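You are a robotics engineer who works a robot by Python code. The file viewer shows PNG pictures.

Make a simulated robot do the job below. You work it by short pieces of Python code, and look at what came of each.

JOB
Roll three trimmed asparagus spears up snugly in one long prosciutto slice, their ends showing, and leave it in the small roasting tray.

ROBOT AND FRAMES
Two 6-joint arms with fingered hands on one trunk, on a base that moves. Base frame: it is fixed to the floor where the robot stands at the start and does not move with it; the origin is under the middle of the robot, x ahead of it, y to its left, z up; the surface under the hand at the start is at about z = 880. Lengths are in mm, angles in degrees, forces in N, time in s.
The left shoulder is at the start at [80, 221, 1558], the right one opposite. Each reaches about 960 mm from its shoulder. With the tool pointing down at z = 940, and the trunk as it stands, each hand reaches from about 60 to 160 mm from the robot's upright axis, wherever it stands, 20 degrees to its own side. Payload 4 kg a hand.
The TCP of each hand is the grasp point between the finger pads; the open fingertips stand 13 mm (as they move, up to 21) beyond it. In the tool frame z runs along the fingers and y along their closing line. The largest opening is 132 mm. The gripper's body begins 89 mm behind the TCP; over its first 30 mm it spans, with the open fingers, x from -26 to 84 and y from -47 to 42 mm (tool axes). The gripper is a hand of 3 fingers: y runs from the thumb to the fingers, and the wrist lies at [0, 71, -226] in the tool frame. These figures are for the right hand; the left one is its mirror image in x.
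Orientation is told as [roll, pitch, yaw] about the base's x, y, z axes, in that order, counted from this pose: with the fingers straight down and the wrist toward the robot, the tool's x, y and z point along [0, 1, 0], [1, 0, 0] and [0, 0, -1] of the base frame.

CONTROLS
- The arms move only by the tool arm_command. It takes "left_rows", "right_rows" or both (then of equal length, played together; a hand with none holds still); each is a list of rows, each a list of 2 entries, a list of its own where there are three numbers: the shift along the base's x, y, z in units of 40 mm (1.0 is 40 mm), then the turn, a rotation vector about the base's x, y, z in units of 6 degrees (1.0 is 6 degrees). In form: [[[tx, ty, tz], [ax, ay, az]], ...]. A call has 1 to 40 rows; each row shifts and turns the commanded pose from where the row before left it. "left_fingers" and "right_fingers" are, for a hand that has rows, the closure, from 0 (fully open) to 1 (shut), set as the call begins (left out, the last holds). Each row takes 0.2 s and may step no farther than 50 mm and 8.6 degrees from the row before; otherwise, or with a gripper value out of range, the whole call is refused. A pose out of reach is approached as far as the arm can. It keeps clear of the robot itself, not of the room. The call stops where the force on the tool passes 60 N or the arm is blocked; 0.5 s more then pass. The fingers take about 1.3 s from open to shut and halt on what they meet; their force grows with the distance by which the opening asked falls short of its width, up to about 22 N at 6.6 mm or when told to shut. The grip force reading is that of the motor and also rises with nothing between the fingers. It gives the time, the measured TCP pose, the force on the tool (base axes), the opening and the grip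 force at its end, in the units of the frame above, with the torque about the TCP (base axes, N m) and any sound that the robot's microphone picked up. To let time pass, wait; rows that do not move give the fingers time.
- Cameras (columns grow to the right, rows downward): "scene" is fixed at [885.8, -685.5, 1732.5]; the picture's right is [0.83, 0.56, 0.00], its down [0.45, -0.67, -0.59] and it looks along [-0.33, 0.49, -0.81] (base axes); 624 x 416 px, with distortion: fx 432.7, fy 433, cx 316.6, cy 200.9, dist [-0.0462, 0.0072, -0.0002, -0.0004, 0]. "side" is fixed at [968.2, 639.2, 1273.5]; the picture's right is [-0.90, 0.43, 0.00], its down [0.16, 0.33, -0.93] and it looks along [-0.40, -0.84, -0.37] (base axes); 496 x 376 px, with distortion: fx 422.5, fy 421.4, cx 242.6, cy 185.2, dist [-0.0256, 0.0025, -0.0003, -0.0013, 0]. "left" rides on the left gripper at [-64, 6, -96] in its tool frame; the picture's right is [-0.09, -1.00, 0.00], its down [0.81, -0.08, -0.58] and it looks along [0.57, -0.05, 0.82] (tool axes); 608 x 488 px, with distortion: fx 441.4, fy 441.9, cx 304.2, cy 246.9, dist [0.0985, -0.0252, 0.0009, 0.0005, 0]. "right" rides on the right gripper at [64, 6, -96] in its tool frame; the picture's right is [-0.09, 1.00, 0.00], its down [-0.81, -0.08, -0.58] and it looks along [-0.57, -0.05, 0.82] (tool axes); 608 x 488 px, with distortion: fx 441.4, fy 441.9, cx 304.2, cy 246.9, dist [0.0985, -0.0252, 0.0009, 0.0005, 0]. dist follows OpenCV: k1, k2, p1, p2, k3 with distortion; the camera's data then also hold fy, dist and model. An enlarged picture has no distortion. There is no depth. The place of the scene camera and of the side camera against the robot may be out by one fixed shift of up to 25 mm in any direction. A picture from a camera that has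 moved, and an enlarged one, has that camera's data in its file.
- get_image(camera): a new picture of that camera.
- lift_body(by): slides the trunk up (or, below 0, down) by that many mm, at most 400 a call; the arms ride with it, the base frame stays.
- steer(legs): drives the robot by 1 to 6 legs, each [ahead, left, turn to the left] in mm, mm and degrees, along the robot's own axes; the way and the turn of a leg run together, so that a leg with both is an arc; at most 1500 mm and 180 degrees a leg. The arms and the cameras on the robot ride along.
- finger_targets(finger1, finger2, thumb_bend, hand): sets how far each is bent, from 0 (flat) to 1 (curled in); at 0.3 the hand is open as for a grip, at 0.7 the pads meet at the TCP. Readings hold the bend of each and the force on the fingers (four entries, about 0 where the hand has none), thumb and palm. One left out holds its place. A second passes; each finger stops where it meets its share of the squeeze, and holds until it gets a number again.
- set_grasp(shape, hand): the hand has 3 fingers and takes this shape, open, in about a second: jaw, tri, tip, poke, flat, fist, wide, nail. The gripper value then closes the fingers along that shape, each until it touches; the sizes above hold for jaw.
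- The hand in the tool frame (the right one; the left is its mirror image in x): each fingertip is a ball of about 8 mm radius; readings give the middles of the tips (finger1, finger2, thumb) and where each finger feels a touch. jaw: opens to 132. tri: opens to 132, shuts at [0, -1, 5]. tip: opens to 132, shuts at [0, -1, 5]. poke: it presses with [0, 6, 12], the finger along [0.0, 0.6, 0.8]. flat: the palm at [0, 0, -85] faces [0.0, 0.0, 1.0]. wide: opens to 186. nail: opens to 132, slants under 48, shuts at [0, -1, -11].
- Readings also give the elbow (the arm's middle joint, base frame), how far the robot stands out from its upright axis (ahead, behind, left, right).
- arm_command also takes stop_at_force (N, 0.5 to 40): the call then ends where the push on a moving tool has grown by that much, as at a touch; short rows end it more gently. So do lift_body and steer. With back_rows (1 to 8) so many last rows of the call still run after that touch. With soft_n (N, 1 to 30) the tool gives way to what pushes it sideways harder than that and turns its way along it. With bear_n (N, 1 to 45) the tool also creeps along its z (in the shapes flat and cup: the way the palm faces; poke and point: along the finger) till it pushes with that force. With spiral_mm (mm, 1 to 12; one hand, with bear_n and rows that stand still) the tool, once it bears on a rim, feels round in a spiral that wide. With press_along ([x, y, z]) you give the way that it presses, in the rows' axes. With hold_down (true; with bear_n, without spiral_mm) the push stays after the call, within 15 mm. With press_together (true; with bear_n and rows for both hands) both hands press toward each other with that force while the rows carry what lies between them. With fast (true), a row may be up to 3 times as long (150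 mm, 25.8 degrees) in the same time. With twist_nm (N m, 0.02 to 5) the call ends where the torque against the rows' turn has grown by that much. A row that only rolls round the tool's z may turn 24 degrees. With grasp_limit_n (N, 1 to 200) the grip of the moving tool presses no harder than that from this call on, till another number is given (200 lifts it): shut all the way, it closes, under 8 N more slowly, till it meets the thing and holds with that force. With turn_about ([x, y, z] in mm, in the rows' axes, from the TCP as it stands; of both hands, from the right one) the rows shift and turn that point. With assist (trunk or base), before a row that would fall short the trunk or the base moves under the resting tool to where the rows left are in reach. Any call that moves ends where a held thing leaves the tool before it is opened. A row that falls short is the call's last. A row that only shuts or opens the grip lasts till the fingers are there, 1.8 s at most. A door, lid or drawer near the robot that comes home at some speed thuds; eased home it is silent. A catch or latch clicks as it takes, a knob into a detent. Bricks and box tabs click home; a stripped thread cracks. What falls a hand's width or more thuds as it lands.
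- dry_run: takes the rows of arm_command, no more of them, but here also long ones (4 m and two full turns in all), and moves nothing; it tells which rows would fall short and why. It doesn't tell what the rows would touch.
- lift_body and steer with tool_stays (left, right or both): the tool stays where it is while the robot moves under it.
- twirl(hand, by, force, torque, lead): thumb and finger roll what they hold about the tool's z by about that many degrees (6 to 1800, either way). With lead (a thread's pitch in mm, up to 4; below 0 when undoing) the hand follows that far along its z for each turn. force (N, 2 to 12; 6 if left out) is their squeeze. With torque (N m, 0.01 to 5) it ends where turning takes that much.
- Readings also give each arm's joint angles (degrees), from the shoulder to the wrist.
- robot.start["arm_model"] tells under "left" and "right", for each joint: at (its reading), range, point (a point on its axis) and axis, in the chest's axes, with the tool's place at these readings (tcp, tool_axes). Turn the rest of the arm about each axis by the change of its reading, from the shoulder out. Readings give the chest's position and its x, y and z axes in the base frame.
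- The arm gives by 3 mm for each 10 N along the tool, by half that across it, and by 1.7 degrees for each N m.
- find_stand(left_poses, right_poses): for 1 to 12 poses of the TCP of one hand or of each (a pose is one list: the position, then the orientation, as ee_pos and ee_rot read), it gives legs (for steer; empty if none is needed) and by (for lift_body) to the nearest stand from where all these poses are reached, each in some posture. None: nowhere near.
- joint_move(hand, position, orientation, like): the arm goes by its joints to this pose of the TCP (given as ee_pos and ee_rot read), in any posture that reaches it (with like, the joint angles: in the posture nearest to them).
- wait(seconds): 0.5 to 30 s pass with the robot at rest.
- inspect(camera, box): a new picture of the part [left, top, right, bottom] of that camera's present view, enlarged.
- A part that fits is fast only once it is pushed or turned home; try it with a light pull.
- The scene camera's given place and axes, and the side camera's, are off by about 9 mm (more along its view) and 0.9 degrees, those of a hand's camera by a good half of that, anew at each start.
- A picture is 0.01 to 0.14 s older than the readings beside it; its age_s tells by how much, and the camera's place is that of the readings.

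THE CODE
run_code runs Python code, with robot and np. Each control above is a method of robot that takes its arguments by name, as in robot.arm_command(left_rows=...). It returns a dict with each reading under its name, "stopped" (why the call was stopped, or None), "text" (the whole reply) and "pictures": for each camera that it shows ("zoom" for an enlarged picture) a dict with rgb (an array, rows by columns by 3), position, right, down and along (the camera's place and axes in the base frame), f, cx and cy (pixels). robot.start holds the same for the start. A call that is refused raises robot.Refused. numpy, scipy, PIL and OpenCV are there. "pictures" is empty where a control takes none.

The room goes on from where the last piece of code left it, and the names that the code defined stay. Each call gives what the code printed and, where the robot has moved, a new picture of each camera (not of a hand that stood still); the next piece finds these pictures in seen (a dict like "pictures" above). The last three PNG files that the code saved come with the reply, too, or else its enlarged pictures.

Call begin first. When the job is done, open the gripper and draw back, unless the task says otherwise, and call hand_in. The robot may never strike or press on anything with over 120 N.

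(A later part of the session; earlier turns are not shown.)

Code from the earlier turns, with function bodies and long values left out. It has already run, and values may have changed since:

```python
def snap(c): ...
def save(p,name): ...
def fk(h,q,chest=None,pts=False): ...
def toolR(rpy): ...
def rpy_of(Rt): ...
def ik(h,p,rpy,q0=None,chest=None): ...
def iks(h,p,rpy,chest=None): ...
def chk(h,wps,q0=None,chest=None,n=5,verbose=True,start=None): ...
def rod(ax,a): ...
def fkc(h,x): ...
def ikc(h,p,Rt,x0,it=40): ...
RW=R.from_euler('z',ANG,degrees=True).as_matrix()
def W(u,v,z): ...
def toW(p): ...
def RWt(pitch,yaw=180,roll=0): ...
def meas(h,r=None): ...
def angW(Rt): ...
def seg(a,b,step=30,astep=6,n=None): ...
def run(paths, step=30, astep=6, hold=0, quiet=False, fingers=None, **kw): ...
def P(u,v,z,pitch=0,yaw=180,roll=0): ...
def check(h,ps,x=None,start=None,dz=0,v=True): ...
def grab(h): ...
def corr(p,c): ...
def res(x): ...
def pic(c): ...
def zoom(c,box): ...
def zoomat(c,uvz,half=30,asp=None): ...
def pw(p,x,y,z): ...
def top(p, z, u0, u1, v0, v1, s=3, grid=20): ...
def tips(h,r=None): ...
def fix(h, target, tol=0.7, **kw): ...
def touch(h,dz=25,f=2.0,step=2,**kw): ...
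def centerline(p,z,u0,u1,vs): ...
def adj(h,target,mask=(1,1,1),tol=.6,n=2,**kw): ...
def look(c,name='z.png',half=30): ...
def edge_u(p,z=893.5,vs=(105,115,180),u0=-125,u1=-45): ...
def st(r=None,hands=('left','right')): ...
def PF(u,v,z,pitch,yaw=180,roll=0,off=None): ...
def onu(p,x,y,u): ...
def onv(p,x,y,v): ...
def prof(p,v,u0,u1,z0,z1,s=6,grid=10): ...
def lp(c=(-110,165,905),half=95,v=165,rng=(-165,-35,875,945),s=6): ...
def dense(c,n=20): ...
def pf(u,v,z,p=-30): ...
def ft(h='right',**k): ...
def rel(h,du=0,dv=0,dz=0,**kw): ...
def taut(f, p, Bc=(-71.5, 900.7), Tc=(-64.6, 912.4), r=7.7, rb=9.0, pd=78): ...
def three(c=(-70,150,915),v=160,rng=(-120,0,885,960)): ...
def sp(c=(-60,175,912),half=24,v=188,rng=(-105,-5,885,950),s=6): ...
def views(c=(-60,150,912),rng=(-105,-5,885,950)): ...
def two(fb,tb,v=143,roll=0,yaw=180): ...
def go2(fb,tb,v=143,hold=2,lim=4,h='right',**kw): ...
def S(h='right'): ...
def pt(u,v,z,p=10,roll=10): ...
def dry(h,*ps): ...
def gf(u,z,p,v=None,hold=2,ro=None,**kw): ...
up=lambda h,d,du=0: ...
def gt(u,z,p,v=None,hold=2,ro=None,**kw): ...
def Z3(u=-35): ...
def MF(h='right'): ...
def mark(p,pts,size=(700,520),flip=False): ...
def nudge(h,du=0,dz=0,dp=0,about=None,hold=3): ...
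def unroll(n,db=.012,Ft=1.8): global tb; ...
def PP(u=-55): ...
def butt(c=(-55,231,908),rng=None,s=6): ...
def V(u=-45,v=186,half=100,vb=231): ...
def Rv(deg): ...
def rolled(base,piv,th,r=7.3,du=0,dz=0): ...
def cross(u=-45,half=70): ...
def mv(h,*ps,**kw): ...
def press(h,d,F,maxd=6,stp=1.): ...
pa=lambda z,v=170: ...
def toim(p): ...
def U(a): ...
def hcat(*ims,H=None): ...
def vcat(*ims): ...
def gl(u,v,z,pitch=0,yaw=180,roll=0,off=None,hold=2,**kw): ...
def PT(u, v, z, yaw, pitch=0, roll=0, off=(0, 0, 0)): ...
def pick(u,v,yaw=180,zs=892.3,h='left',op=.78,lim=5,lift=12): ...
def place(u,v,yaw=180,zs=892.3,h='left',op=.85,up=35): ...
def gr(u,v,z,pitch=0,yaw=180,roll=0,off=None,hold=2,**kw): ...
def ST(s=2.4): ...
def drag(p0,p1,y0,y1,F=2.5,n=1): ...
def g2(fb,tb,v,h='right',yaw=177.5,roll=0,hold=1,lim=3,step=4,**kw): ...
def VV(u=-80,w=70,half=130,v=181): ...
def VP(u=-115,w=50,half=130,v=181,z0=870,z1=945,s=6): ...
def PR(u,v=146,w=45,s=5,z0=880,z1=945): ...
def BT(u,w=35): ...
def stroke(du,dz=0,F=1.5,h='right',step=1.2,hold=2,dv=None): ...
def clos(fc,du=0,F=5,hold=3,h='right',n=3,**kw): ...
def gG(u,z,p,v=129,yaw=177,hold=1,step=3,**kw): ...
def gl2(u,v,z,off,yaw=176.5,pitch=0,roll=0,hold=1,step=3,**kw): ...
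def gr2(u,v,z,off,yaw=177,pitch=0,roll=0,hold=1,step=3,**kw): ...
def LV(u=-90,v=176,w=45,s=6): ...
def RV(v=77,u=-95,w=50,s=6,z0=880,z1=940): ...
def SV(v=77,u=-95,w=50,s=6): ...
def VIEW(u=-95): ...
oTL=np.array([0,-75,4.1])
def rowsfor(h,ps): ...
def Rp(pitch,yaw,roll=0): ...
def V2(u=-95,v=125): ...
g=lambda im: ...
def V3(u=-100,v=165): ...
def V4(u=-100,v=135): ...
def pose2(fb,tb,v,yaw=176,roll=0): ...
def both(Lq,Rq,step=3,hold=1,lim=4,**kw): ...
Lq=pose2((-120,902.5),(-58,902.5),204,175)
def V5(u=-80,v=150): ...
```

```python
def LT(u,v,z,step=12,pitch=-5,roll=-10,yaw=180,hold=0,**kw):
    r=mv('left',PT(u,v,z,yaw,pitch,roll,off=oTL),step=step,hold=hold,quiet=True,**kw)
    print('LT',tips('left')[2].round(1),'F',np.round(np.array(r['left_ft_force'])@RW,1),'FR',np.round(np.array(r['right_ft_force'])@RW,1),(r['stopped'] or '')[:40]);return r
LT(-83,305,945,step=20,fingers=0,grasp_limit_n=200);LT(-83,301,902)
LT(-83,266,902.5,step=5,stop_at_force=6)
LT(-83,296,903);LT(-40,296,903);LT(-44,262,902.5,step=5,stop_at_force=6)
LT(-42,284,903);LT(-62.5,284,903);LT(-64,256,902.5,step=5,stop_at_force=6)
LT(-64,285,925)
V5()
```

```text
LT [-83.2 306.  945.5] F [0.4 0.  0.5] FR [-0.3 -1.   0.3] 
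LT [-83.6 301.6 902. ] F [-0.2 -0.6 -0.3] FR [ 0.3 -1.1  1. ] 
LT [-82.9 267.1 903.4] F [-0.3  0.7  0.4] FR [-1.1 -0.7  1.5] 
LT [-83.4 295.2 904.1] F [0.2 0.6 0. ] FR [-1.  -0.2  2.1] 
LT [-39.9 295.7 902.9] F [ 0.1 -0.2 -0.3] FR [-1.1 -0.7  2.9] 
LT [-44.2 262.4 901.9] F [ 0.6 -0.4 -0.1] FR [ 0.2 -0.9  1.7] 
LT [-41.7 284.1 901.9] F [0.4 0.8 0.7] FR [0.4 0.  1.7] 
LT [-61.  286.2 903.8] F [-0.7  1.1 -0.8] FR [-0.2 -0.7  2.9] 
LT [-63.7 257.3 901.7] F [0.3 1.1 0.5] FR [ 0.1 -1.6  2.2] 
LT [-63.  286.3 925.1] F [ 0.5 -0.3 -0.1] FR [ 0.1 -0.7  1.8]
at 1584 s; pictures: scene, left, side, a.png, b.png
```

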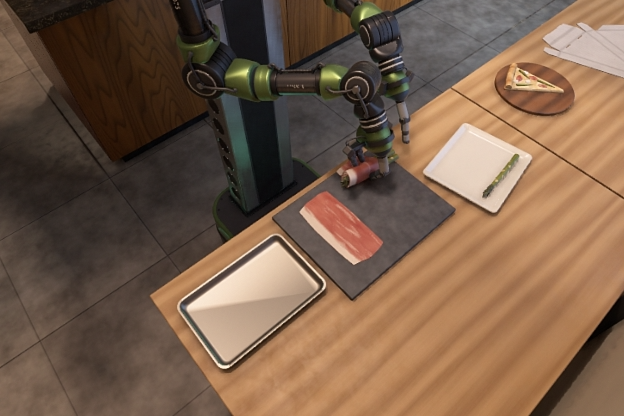

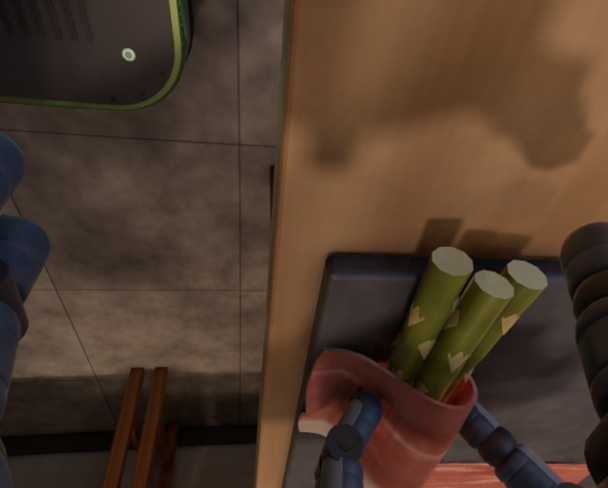

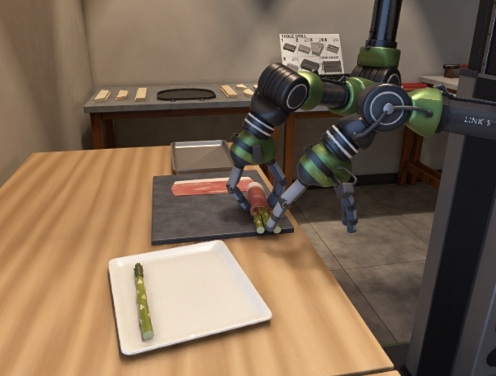

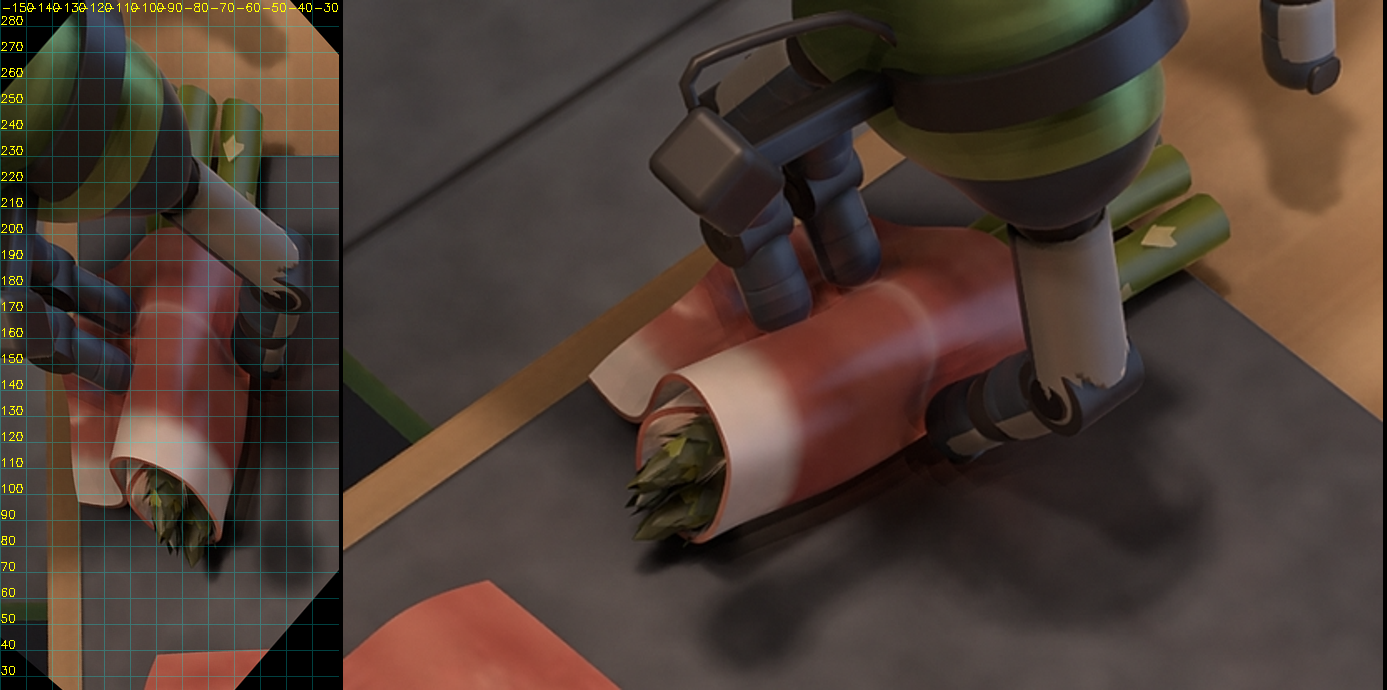

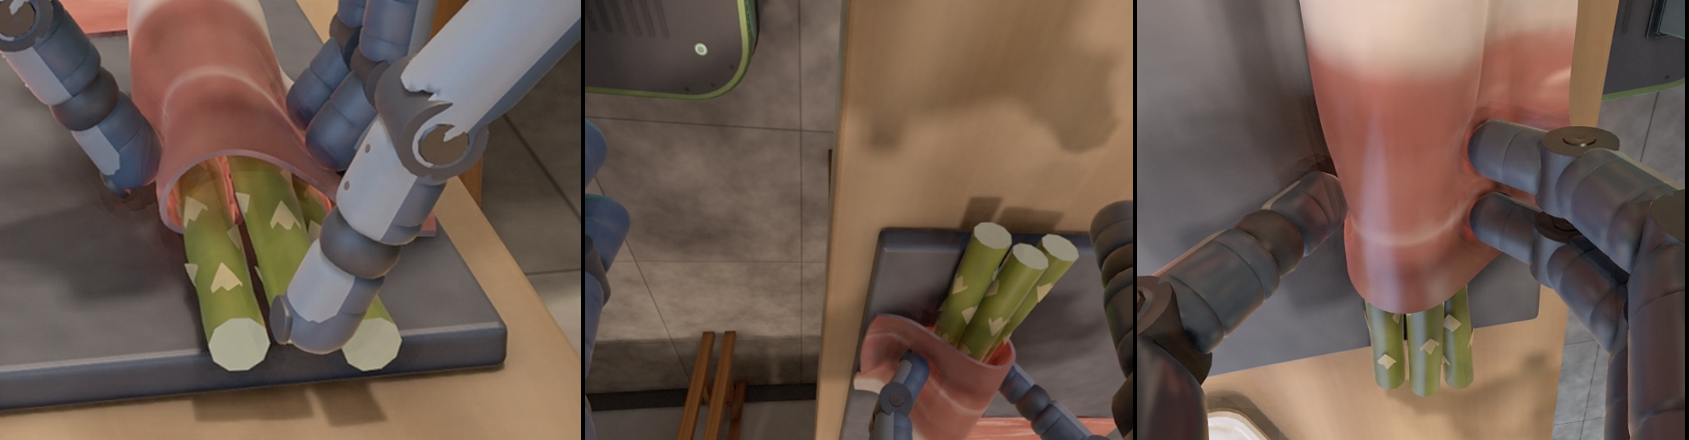

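```python
pl=snap('left')
hcat(top(pl,899.5,-120,-30,200,280,s=6,grid=10),top(pl,905,-120,-30,200,280,s=6,grid=10),top(snap('right'),900,-120,-30,200,280,s=6,grid=10),H=480).save('a.png')
```

```text
at 1584 s; pictures: a.png
```

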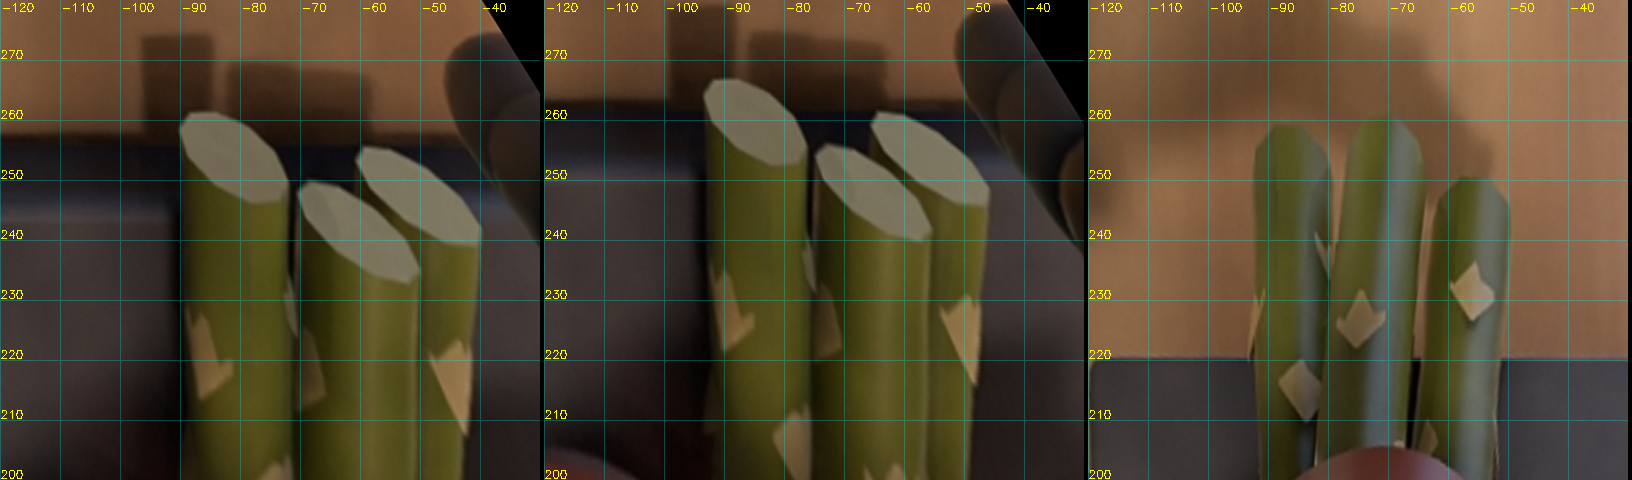

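```python
LT(-85,274,904)
LT(-85,248,903.5,step=6,stop_at_force=6)
LT(-85,266,904);LT(-51,266,903.5);LT(-52,243,903.5,step=6,stop_at_force=6)
LT(-51,263,905);LT(-68,263,906);LT(-69,236,906,step=6,stop_at_force=6)
LT(-69,254,905);LT(-85,254,903.5);LT(-85,235.5,903.5,step=6,stop_at_force=6)
LT(-85,250,904);LT(-53,250,903.5);LT(-54,235.5,903.5,step=6,stop_at_force=6)
LT(-54,262,925)
r=mv('left',P(-70,300,965,0,-165,-20),fingers=.1,quiet=True)
r=mv('left',P(-70,322,944,0,-160,-33),quiet=True)
V5()
```

```text
LT [-84.3 275.6 905. ] F [ 0.2  0.7 -0.3] FR [0.2 1.  1.1] 
LT [-83.5 250.9 903.7] F [-0.5  1.3  0.4] FR [ 0.7 -0.2  1.2] 
LT [-85.6 266.8 903.3] F [-0.   0.4  0.2] FR [ 0.8 -1.5  2.8] 
LT [-49.6 269.  903.7] F [-1.1 -0.1 -0.1] FR [-0.  -1.   1.7] 
LT [-50.9 245.9 900.9] F [-0.2  0.6  0.5] FR [ 0.9 -0.8  1.7] 
LT [-51.2 264.2 904. ] F [-0.2 -0.1  0.1] FR [-0.3 -0.8  2.2] 
LT [-68.1 264.9 905.4] F [-0.2  0.6  0.3] FR [0.2 0.1 0.2] 
LT [-67.7 236.2 904.9] F [0.  0.6 1.1] FR [ 0.6 -1.3  2.8] 
LT [-67.6 253.9 903.5] F [ 0.7 -0.  -0.7] FR [-0.8 -0.6  3.1] 
LT [-82.9 255.4 903. ] F [-0.6  0.3 -0.2] FR [-1.  -1.2  3.1] 
LT [-83.5 237.1 902.6] F [0.7 1.7 0.5] FR [-0.7  0.   1. ] 
LT [-85.3 252.1 904. ] F [0.5 0.7 0.3] FR [-0.9 -1.   2.2] 
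LT [-52.1 250.8 902.7] F [-0.1  0.2  0.2] FR [-0.5 -0.1  2. ] 
LT [-53.5 236.6 902.6] F [-0.3  0.5  0.1] FR [-0.7 -1.   0.5] 
LT [-52.6 262.8 925.7] F [-0.2  0.  -0.3] FR [-0.3 -1.2  1.6]
at 1605 s; pictures: scene, left, side, a.png, b.png
```

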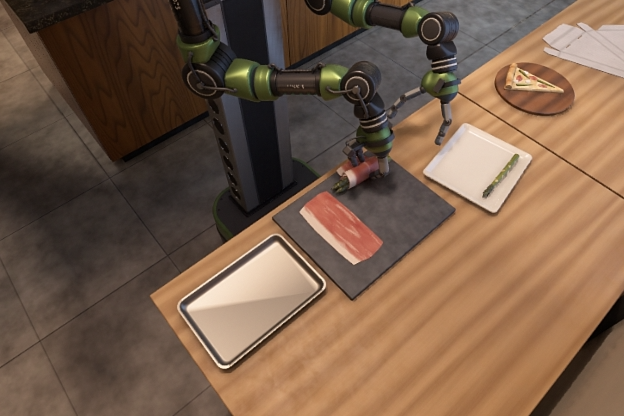

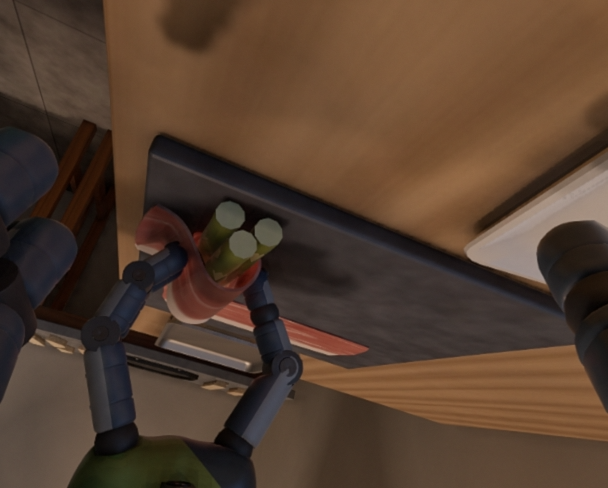

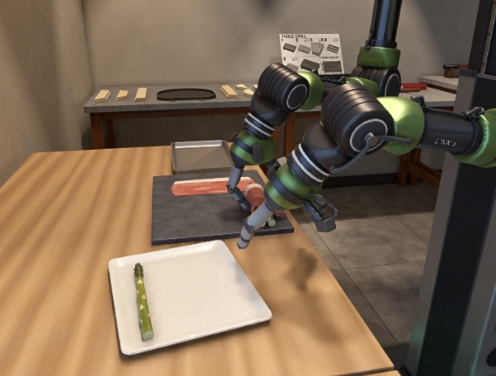

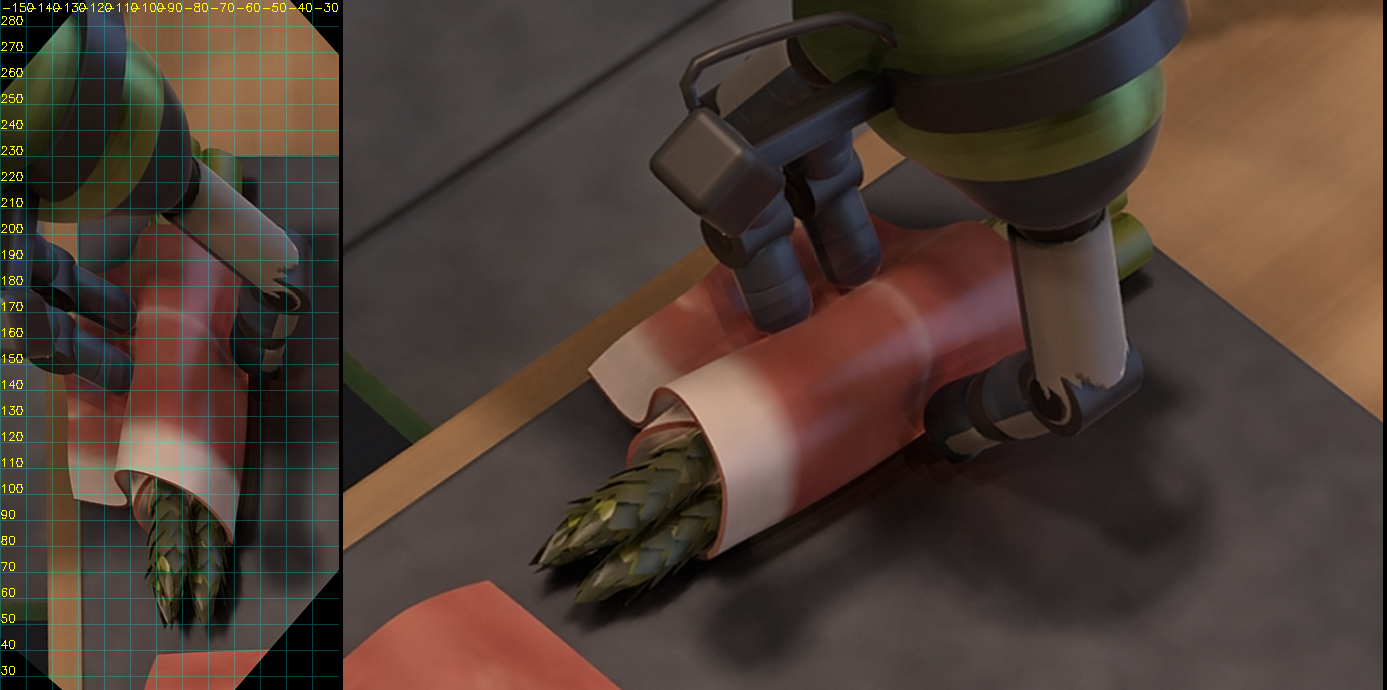

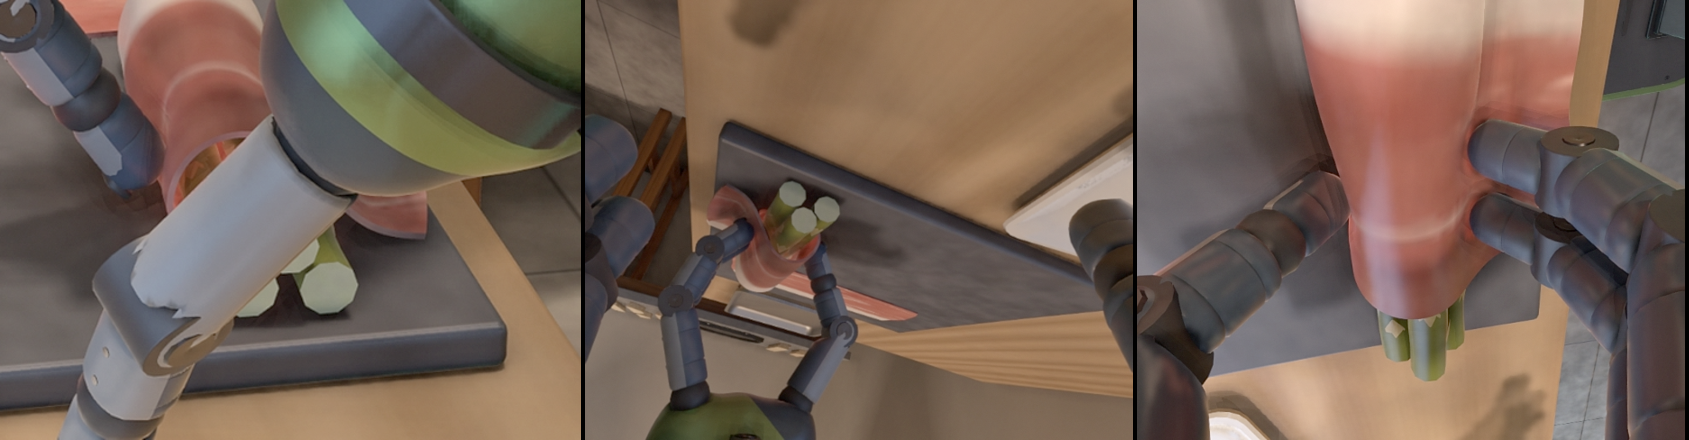

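```python
pl=zoomat('left',(-80,185,908),110)
hcat(prof(pl,185,-135,-40,880,945,s=9),g(zoomat('scene',(-88,95,908),16)['rgb']),H=585).save('a.png')
S()
```

```text
f [-98.8 909.8] t [-47.8 905. ] v 153.5 F [-0.7 -0.1  1.4] ff [0.  0.  0.  0.  0.1 0. ] bend [0.6, 0.6, 0.59] None
at 1605 s; pictures: a.png
```

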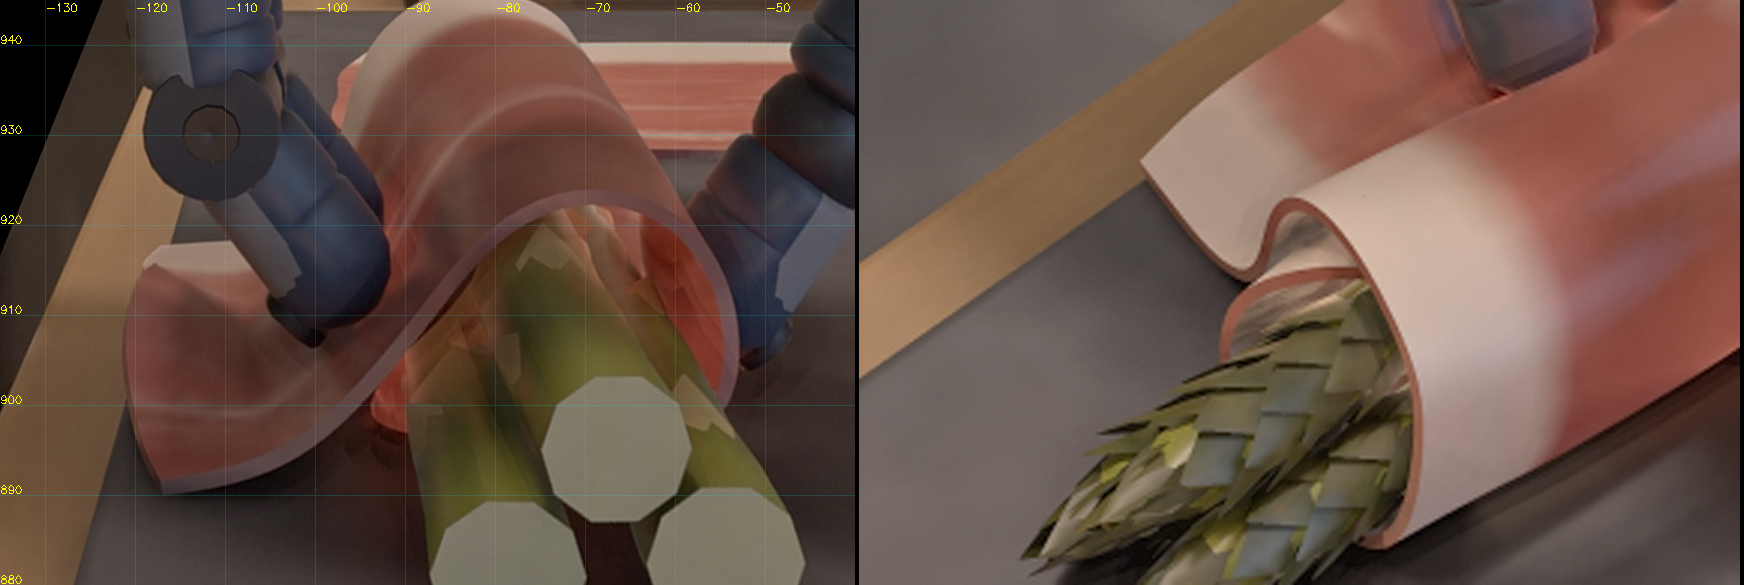

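```python
def V6(u=-82,vb=185,vh=92):
    pl=zoomat('left',(u,vb,908),120)
    p1_=zoomat('scene',(u-5,vh+35,905),30)
    hcat(prof(pl,vb,u-53,u+42,880,945,s=7),top(p1_,900,u-58,u+40,vh-45,vh+80,s=3.64,grid=10),g(zoomat('scene',(u-6,vh+3,908),16)['rgb']),H=455).save('a.png')
for k in range(2):
    r=g2((-101.5,905.5),(-48,905),152,yaw=179,hold=1,lim=3,step=2)
    r=g2((-103.5,906),(-48,905),152,yaw=179,hold=0,lim=3,step=2)
    r=g2((-100.5,913.5),(-48,905),152,yaw=179,hold=0,lim=3,step=3)
    r=g2((-97,912.5),(-48,905),152,yaw=179,hold=1,lim=3,step=2)
r=g2((-101,906),(-48,905),152,yaw=179,hold=2,lim=3,step=2)
V6()
```

```text
f [-102.1  905.6] t [-47.2 904.5] v 152.3 p 1 F [0.9 0.2 0.9] ff [0. 0. 0.] 
f [-103.6  906.3] t [-47.8 905.8] v 151.2 p 1 F [ 0.1 -0.3  1.9] ff [0.  0.1 0. ] 
f [-98.8 913.5] t [-49.5 904.5] v 152.5 p 9 F [-0.3  0.2  0.2] ff [0. 0. 0.] 
f [-97.4 912.9] t [-49.2 905.9] v 152.6 p 9 F [-0.8  1.2  2. ] ff [0.2 0.1 0. ] 
f [-102.2  907.6] t [-47.6 905.7] v 153.4 p 1 F [-1.2 -0.6  0.7] ff [0. 0. 0.] 
f [-105.   906.2] t [-48.9 904.5] v 155.3 p 1 F [-0.2 -0.6  0.6] ff [0.  0.1 0.1] 
f [-99.  913.5] t [-50.7 904.7] v 154.2 p 9 F [ 0.4 -0.6 -0.3] ff [0.  0.  0.1] 
f [-98.7 914.3] t [-50.9 906.7] v 154.1 p 9 F [-1.3 -0.6  2.3] ff [0.1 0.  0. ] 
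f [-102.1  908.6] t [-46.5 906.4] v 153.0 p 1 F [-0.5  0.   2.7] ff [0. 0. 0.]
at 1614 s; pictures: scene, right, side, a.png
```

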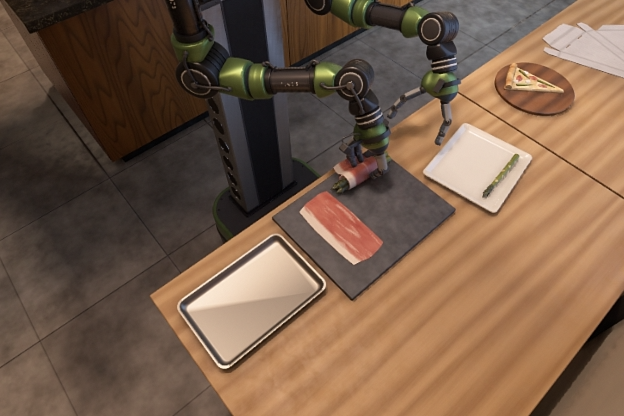

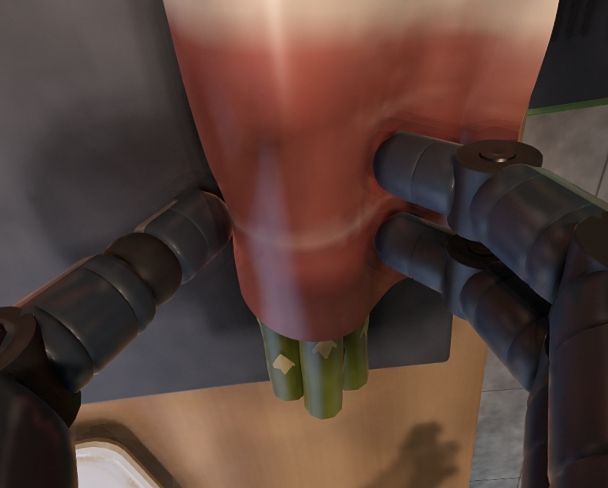

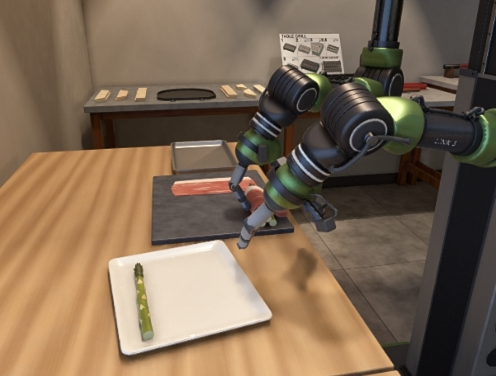

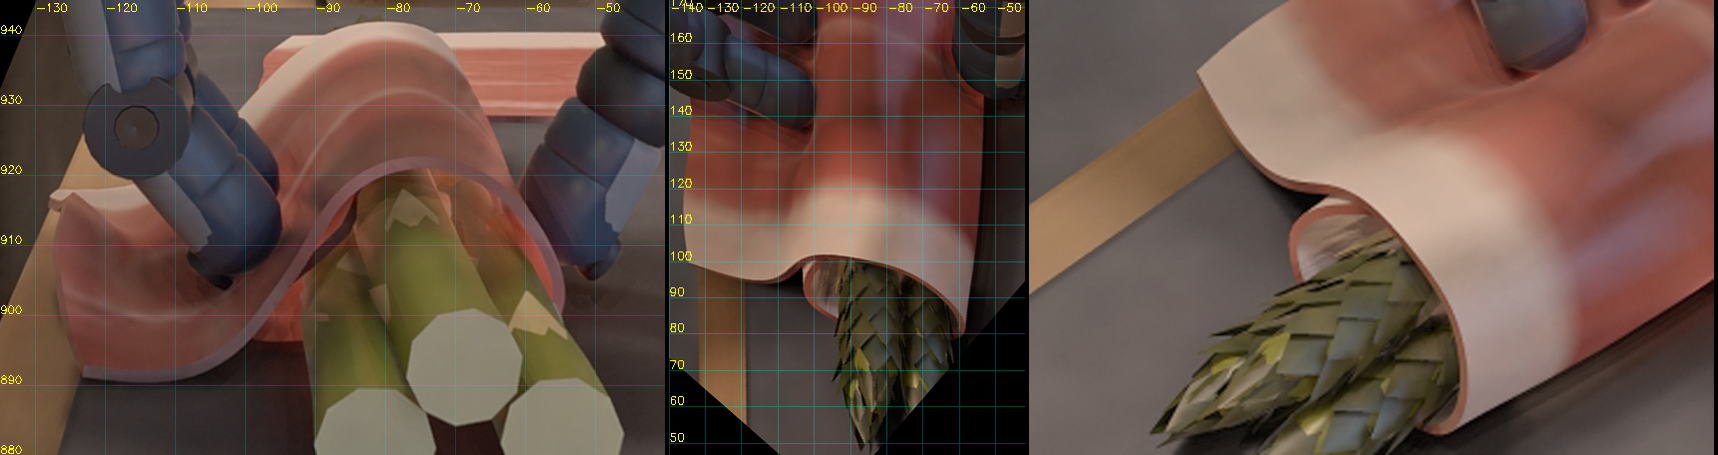

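```python
def gc(u,z,D,v,p=0,yaw=179,roll=0,lim=2,hold=2,step=1.5,h='right',**kw):
    fc=float(np.clip(1-(D-17)/132,0,1))
    r=mv(h,PT(u,v,z,yaw,p,roll,off=(0,-.5,4.6)),fingers=fc,hold=hold,quiet=True,grasp_limit_n=lim,step=step,**kw)
    t=tips(h);F=MF(h);f=t[:2].mean(0)
    print('f',f[[0,2]].round(1),'t',t[2][[0,2]].round(1),'v',t[2][1].round(1),'D %.1f'%np.linalg.norm(f-t[2]),'F',F if F is not None else np.round(np.array(r[h+'_ft_force'])@RW,1),'g',r[h+'_finger_force'],(r['stopped'] or '')[:40])
    return r
r=gc(-74,909.5,46,152,p=5)
r=gc(-73.5,912.5,41,152,p=7)
r=gc(-73,915.5,36,152,p=9)
V6()
```

```text
f [-100.3  910.7] t [-51.  908.1] v 153.2 D 49.3 F [0.4 0.1 0.8] g 2.9 
f [-97.2 916.1] t [-50.2 911.1] v 154.1 D 47.3 F [ 0.1 -0.   0. ] g 2.3 
f [-95.3 919.4] t [-52.2 913.3] v 151.4 D 43.6 F [0.2 0.  0. ] g 2.2
at 1618 s; pictures: scene, right, side, a.png
```

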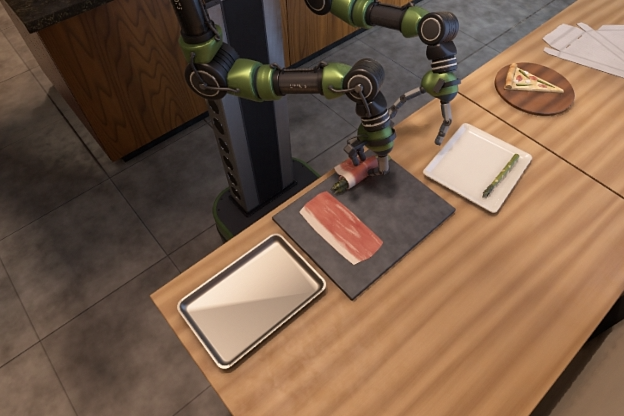

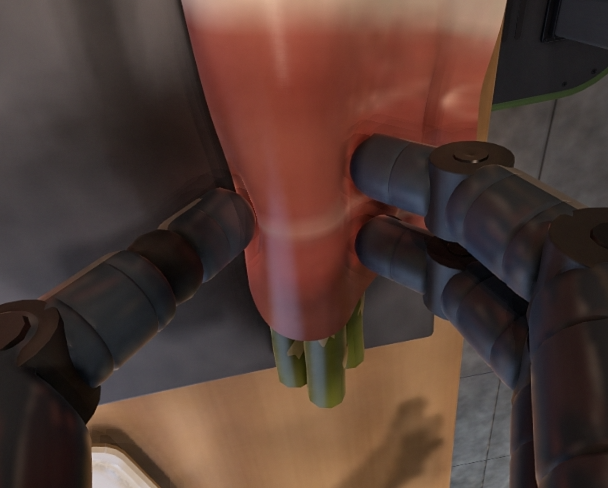

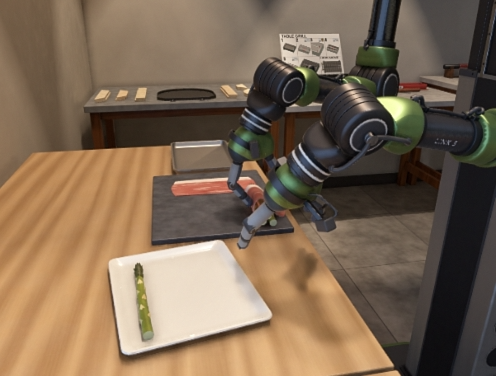

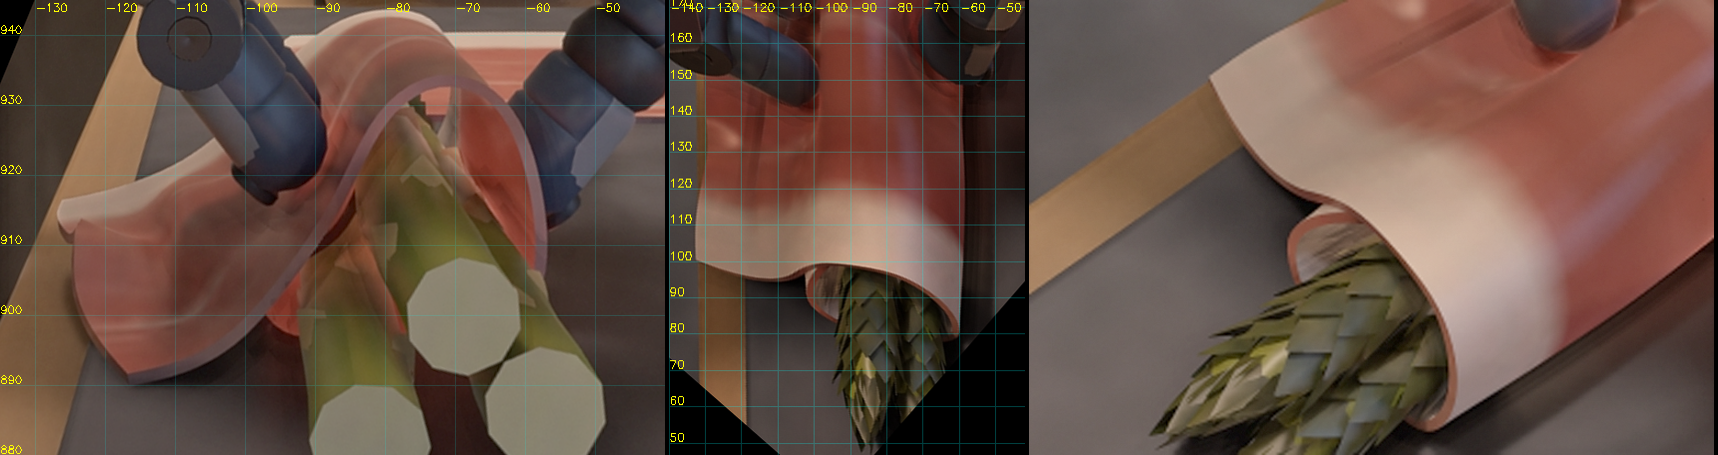

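```python
r=gc(-75,915,51,152,p=7,hold=3)
V6();import shutil;shutil.copy('a.png','b.png')
r=gc(-77,914,52,133,p=5,yaw=177,step=4)
V6()
```

```text
f [-100.   917.3] t [-47.9 912.4] v 153.3 D 52.3 F [ 0.5 -0.2  0.3] g 0.0 
f [-102.4  916.4] t [-50.2 913.4] v 132.6 D 52.3 F [ 0.2 -0.2  0.2] g 0.1
at 1621 s; pictures: scene, right, side, b.png, a.png
```

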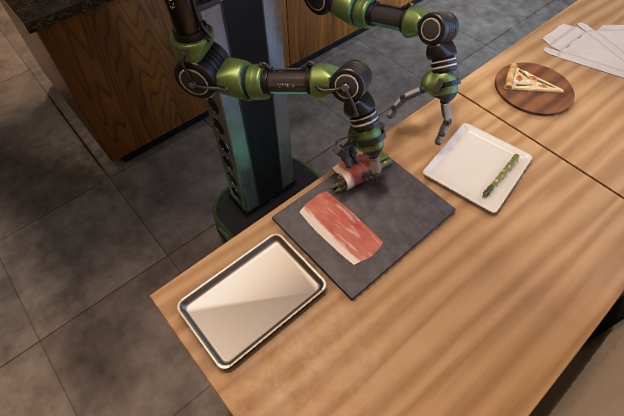

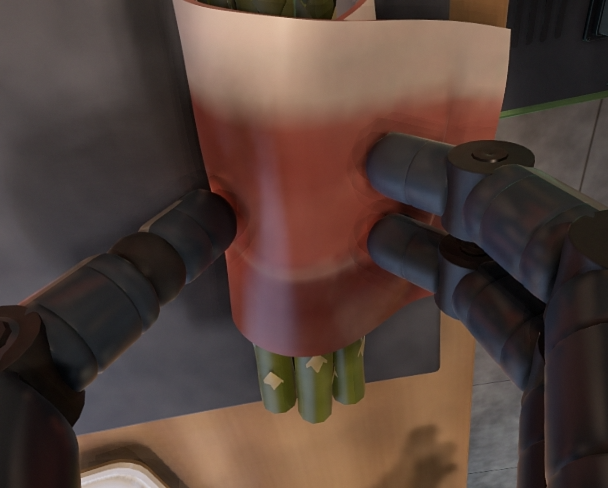

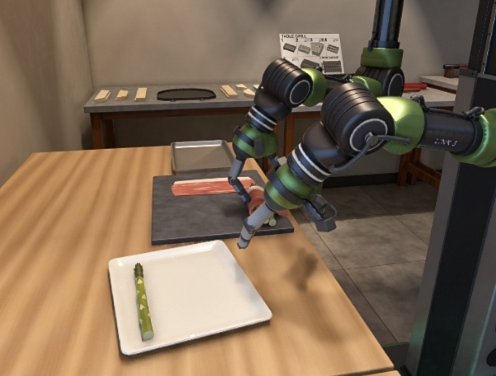

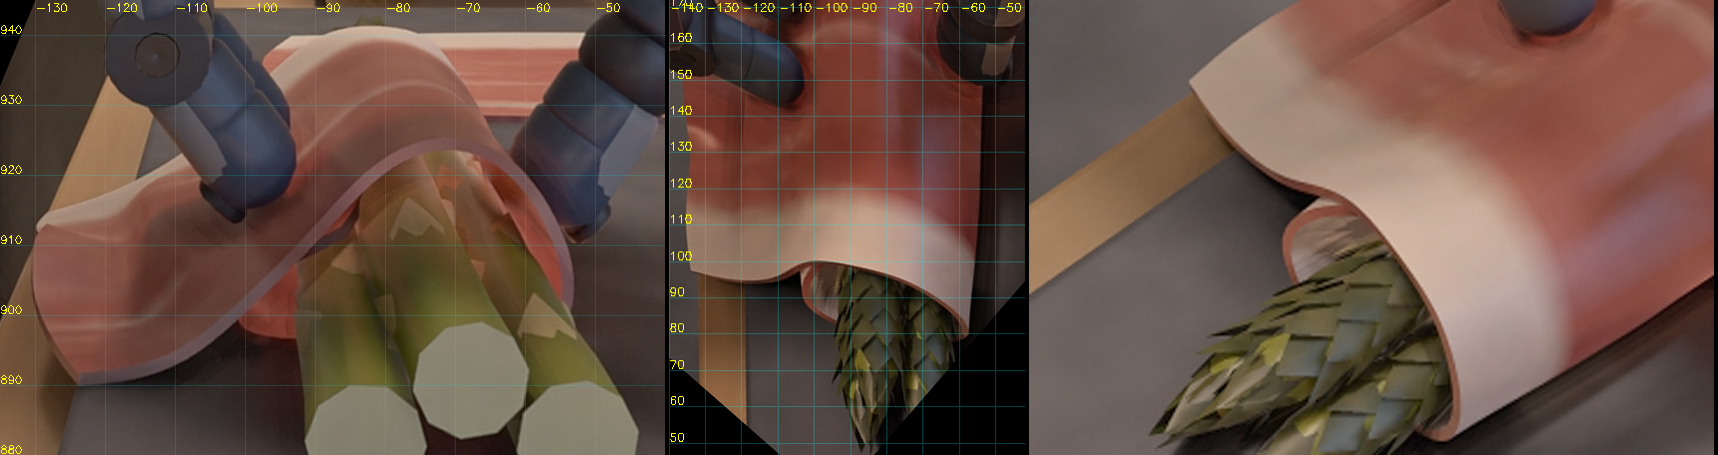

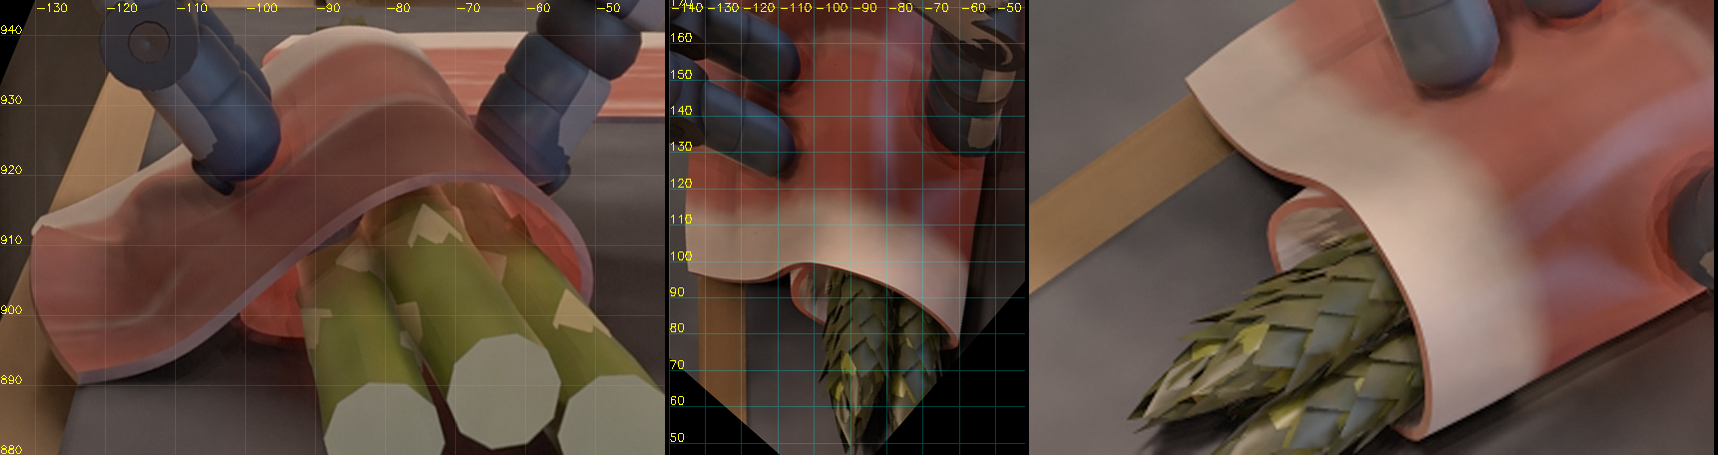

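```python
r=gc(-77.5,913,58,137,p=3,yaw=174,lim=4,step=3,hold=1)
r=gc(-77.5,907.8,61,137,p=3,yaw=174,lim=4,step=2,hold=1)
r=gc(-77,907.8,44,137,p=3,yaw=174,lim=4,hold=6)
r=gc(-77,912,34,137,p=4,yaw=174,lim=4,hold=3)
r=gc(-77,918,30,137,p=4,yaw=174,lim=4,hold=3)
V6()
```

```text
f [-107.1  914.3] t [-49.  912.3] v 135.7 D 58.4 F [ 0.5 -0.5  0. ] g 0.0 
f [-108.1  909.2] t [-47.5 907.1] v 134.2 D 61.0 F [ 0.6 -0.2  0.7] g 0.1 
f [-101.1  909.5] t [-53.7 907.6] v 135.6 D 47.8 F [ 0.1 -0.   2.7] g 3.8 
f [-97.3 914.3] t [-56.3 913.4] v 136.6 D 41.2 F [ 0.3 -0.3  1.7] g 3.8 
f [-93.8 920.1] t [-58.9 917.8] v 135.7 D 35.1 F [ 0.1 -0.1 -0.2] g 3.9
at 1628 s; pictures: scene, right, side, a.png
```

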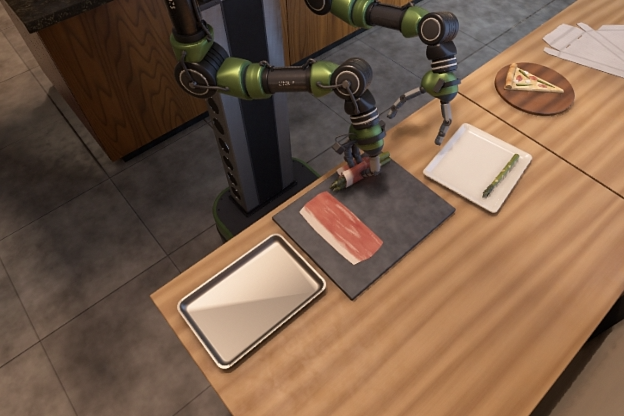

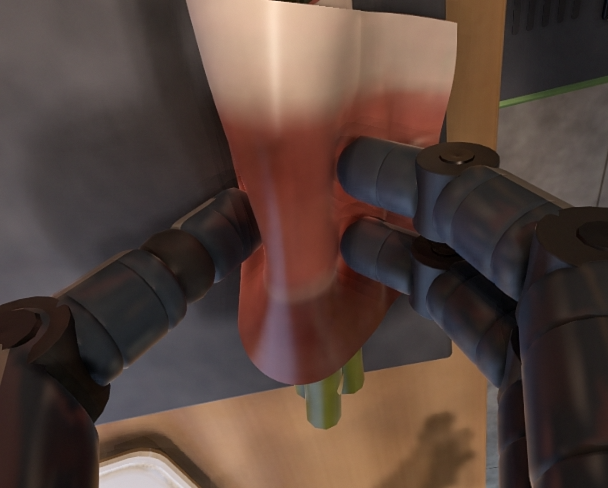

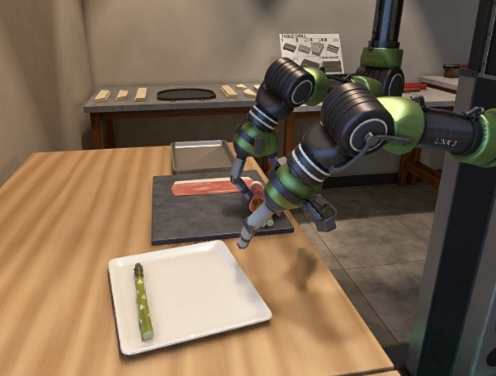

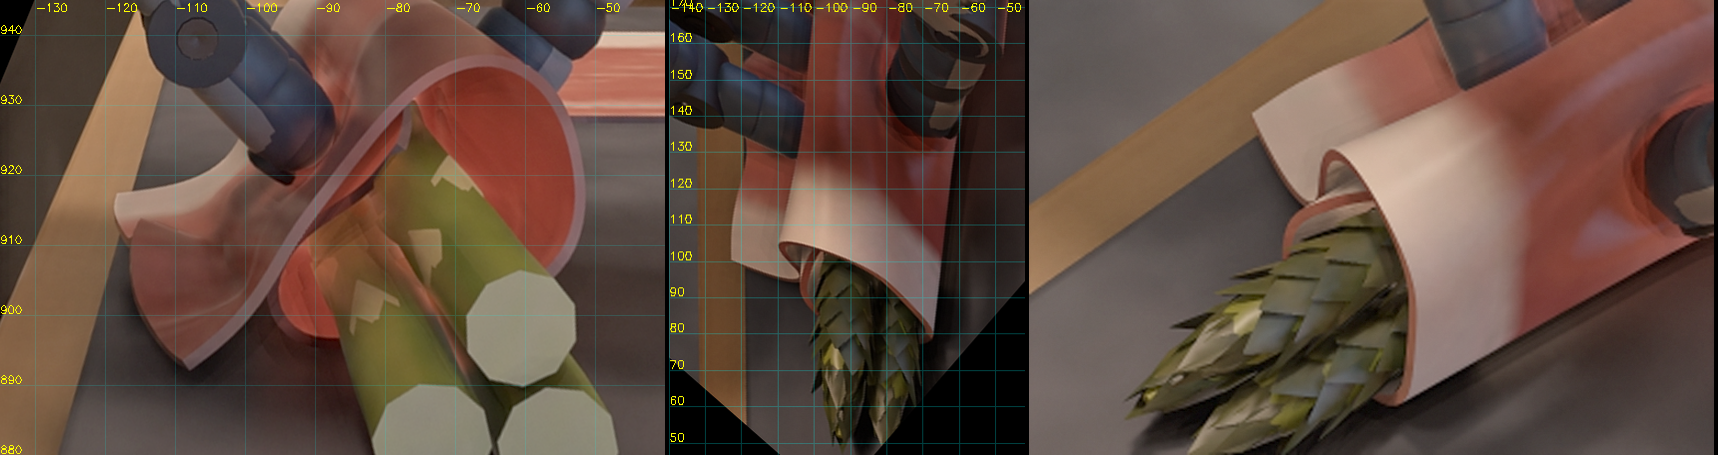

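```python
pl=zoomat('left',(-75,185,915),60)
hcat(prof(pl,185,-110,-45,888,945,s=11),g(zoomat('scene',(-92,92,912),11)['rgb']),H=627).save('a.png')
p1_=zoomat('scene',(-80,135,905),48)
hcat(top(p1_,900,-130,-30,35,245,s=3.2,grid=10),top(p1_,913,-130,-30,35,245,s=3.2,grid=10),prof(zoomat('left',(-66,228,905),70),228,-95,-40,885,925,s=11),H=672).save('b.png')
print(tips('right').round(1))
```

```text
[[-95.1 127.8 920.2]
 [-92.5 151.2 919.9]
 [-58.9 135.7 917.8]]
at 1628 s; pictures: a.png, b.png
```

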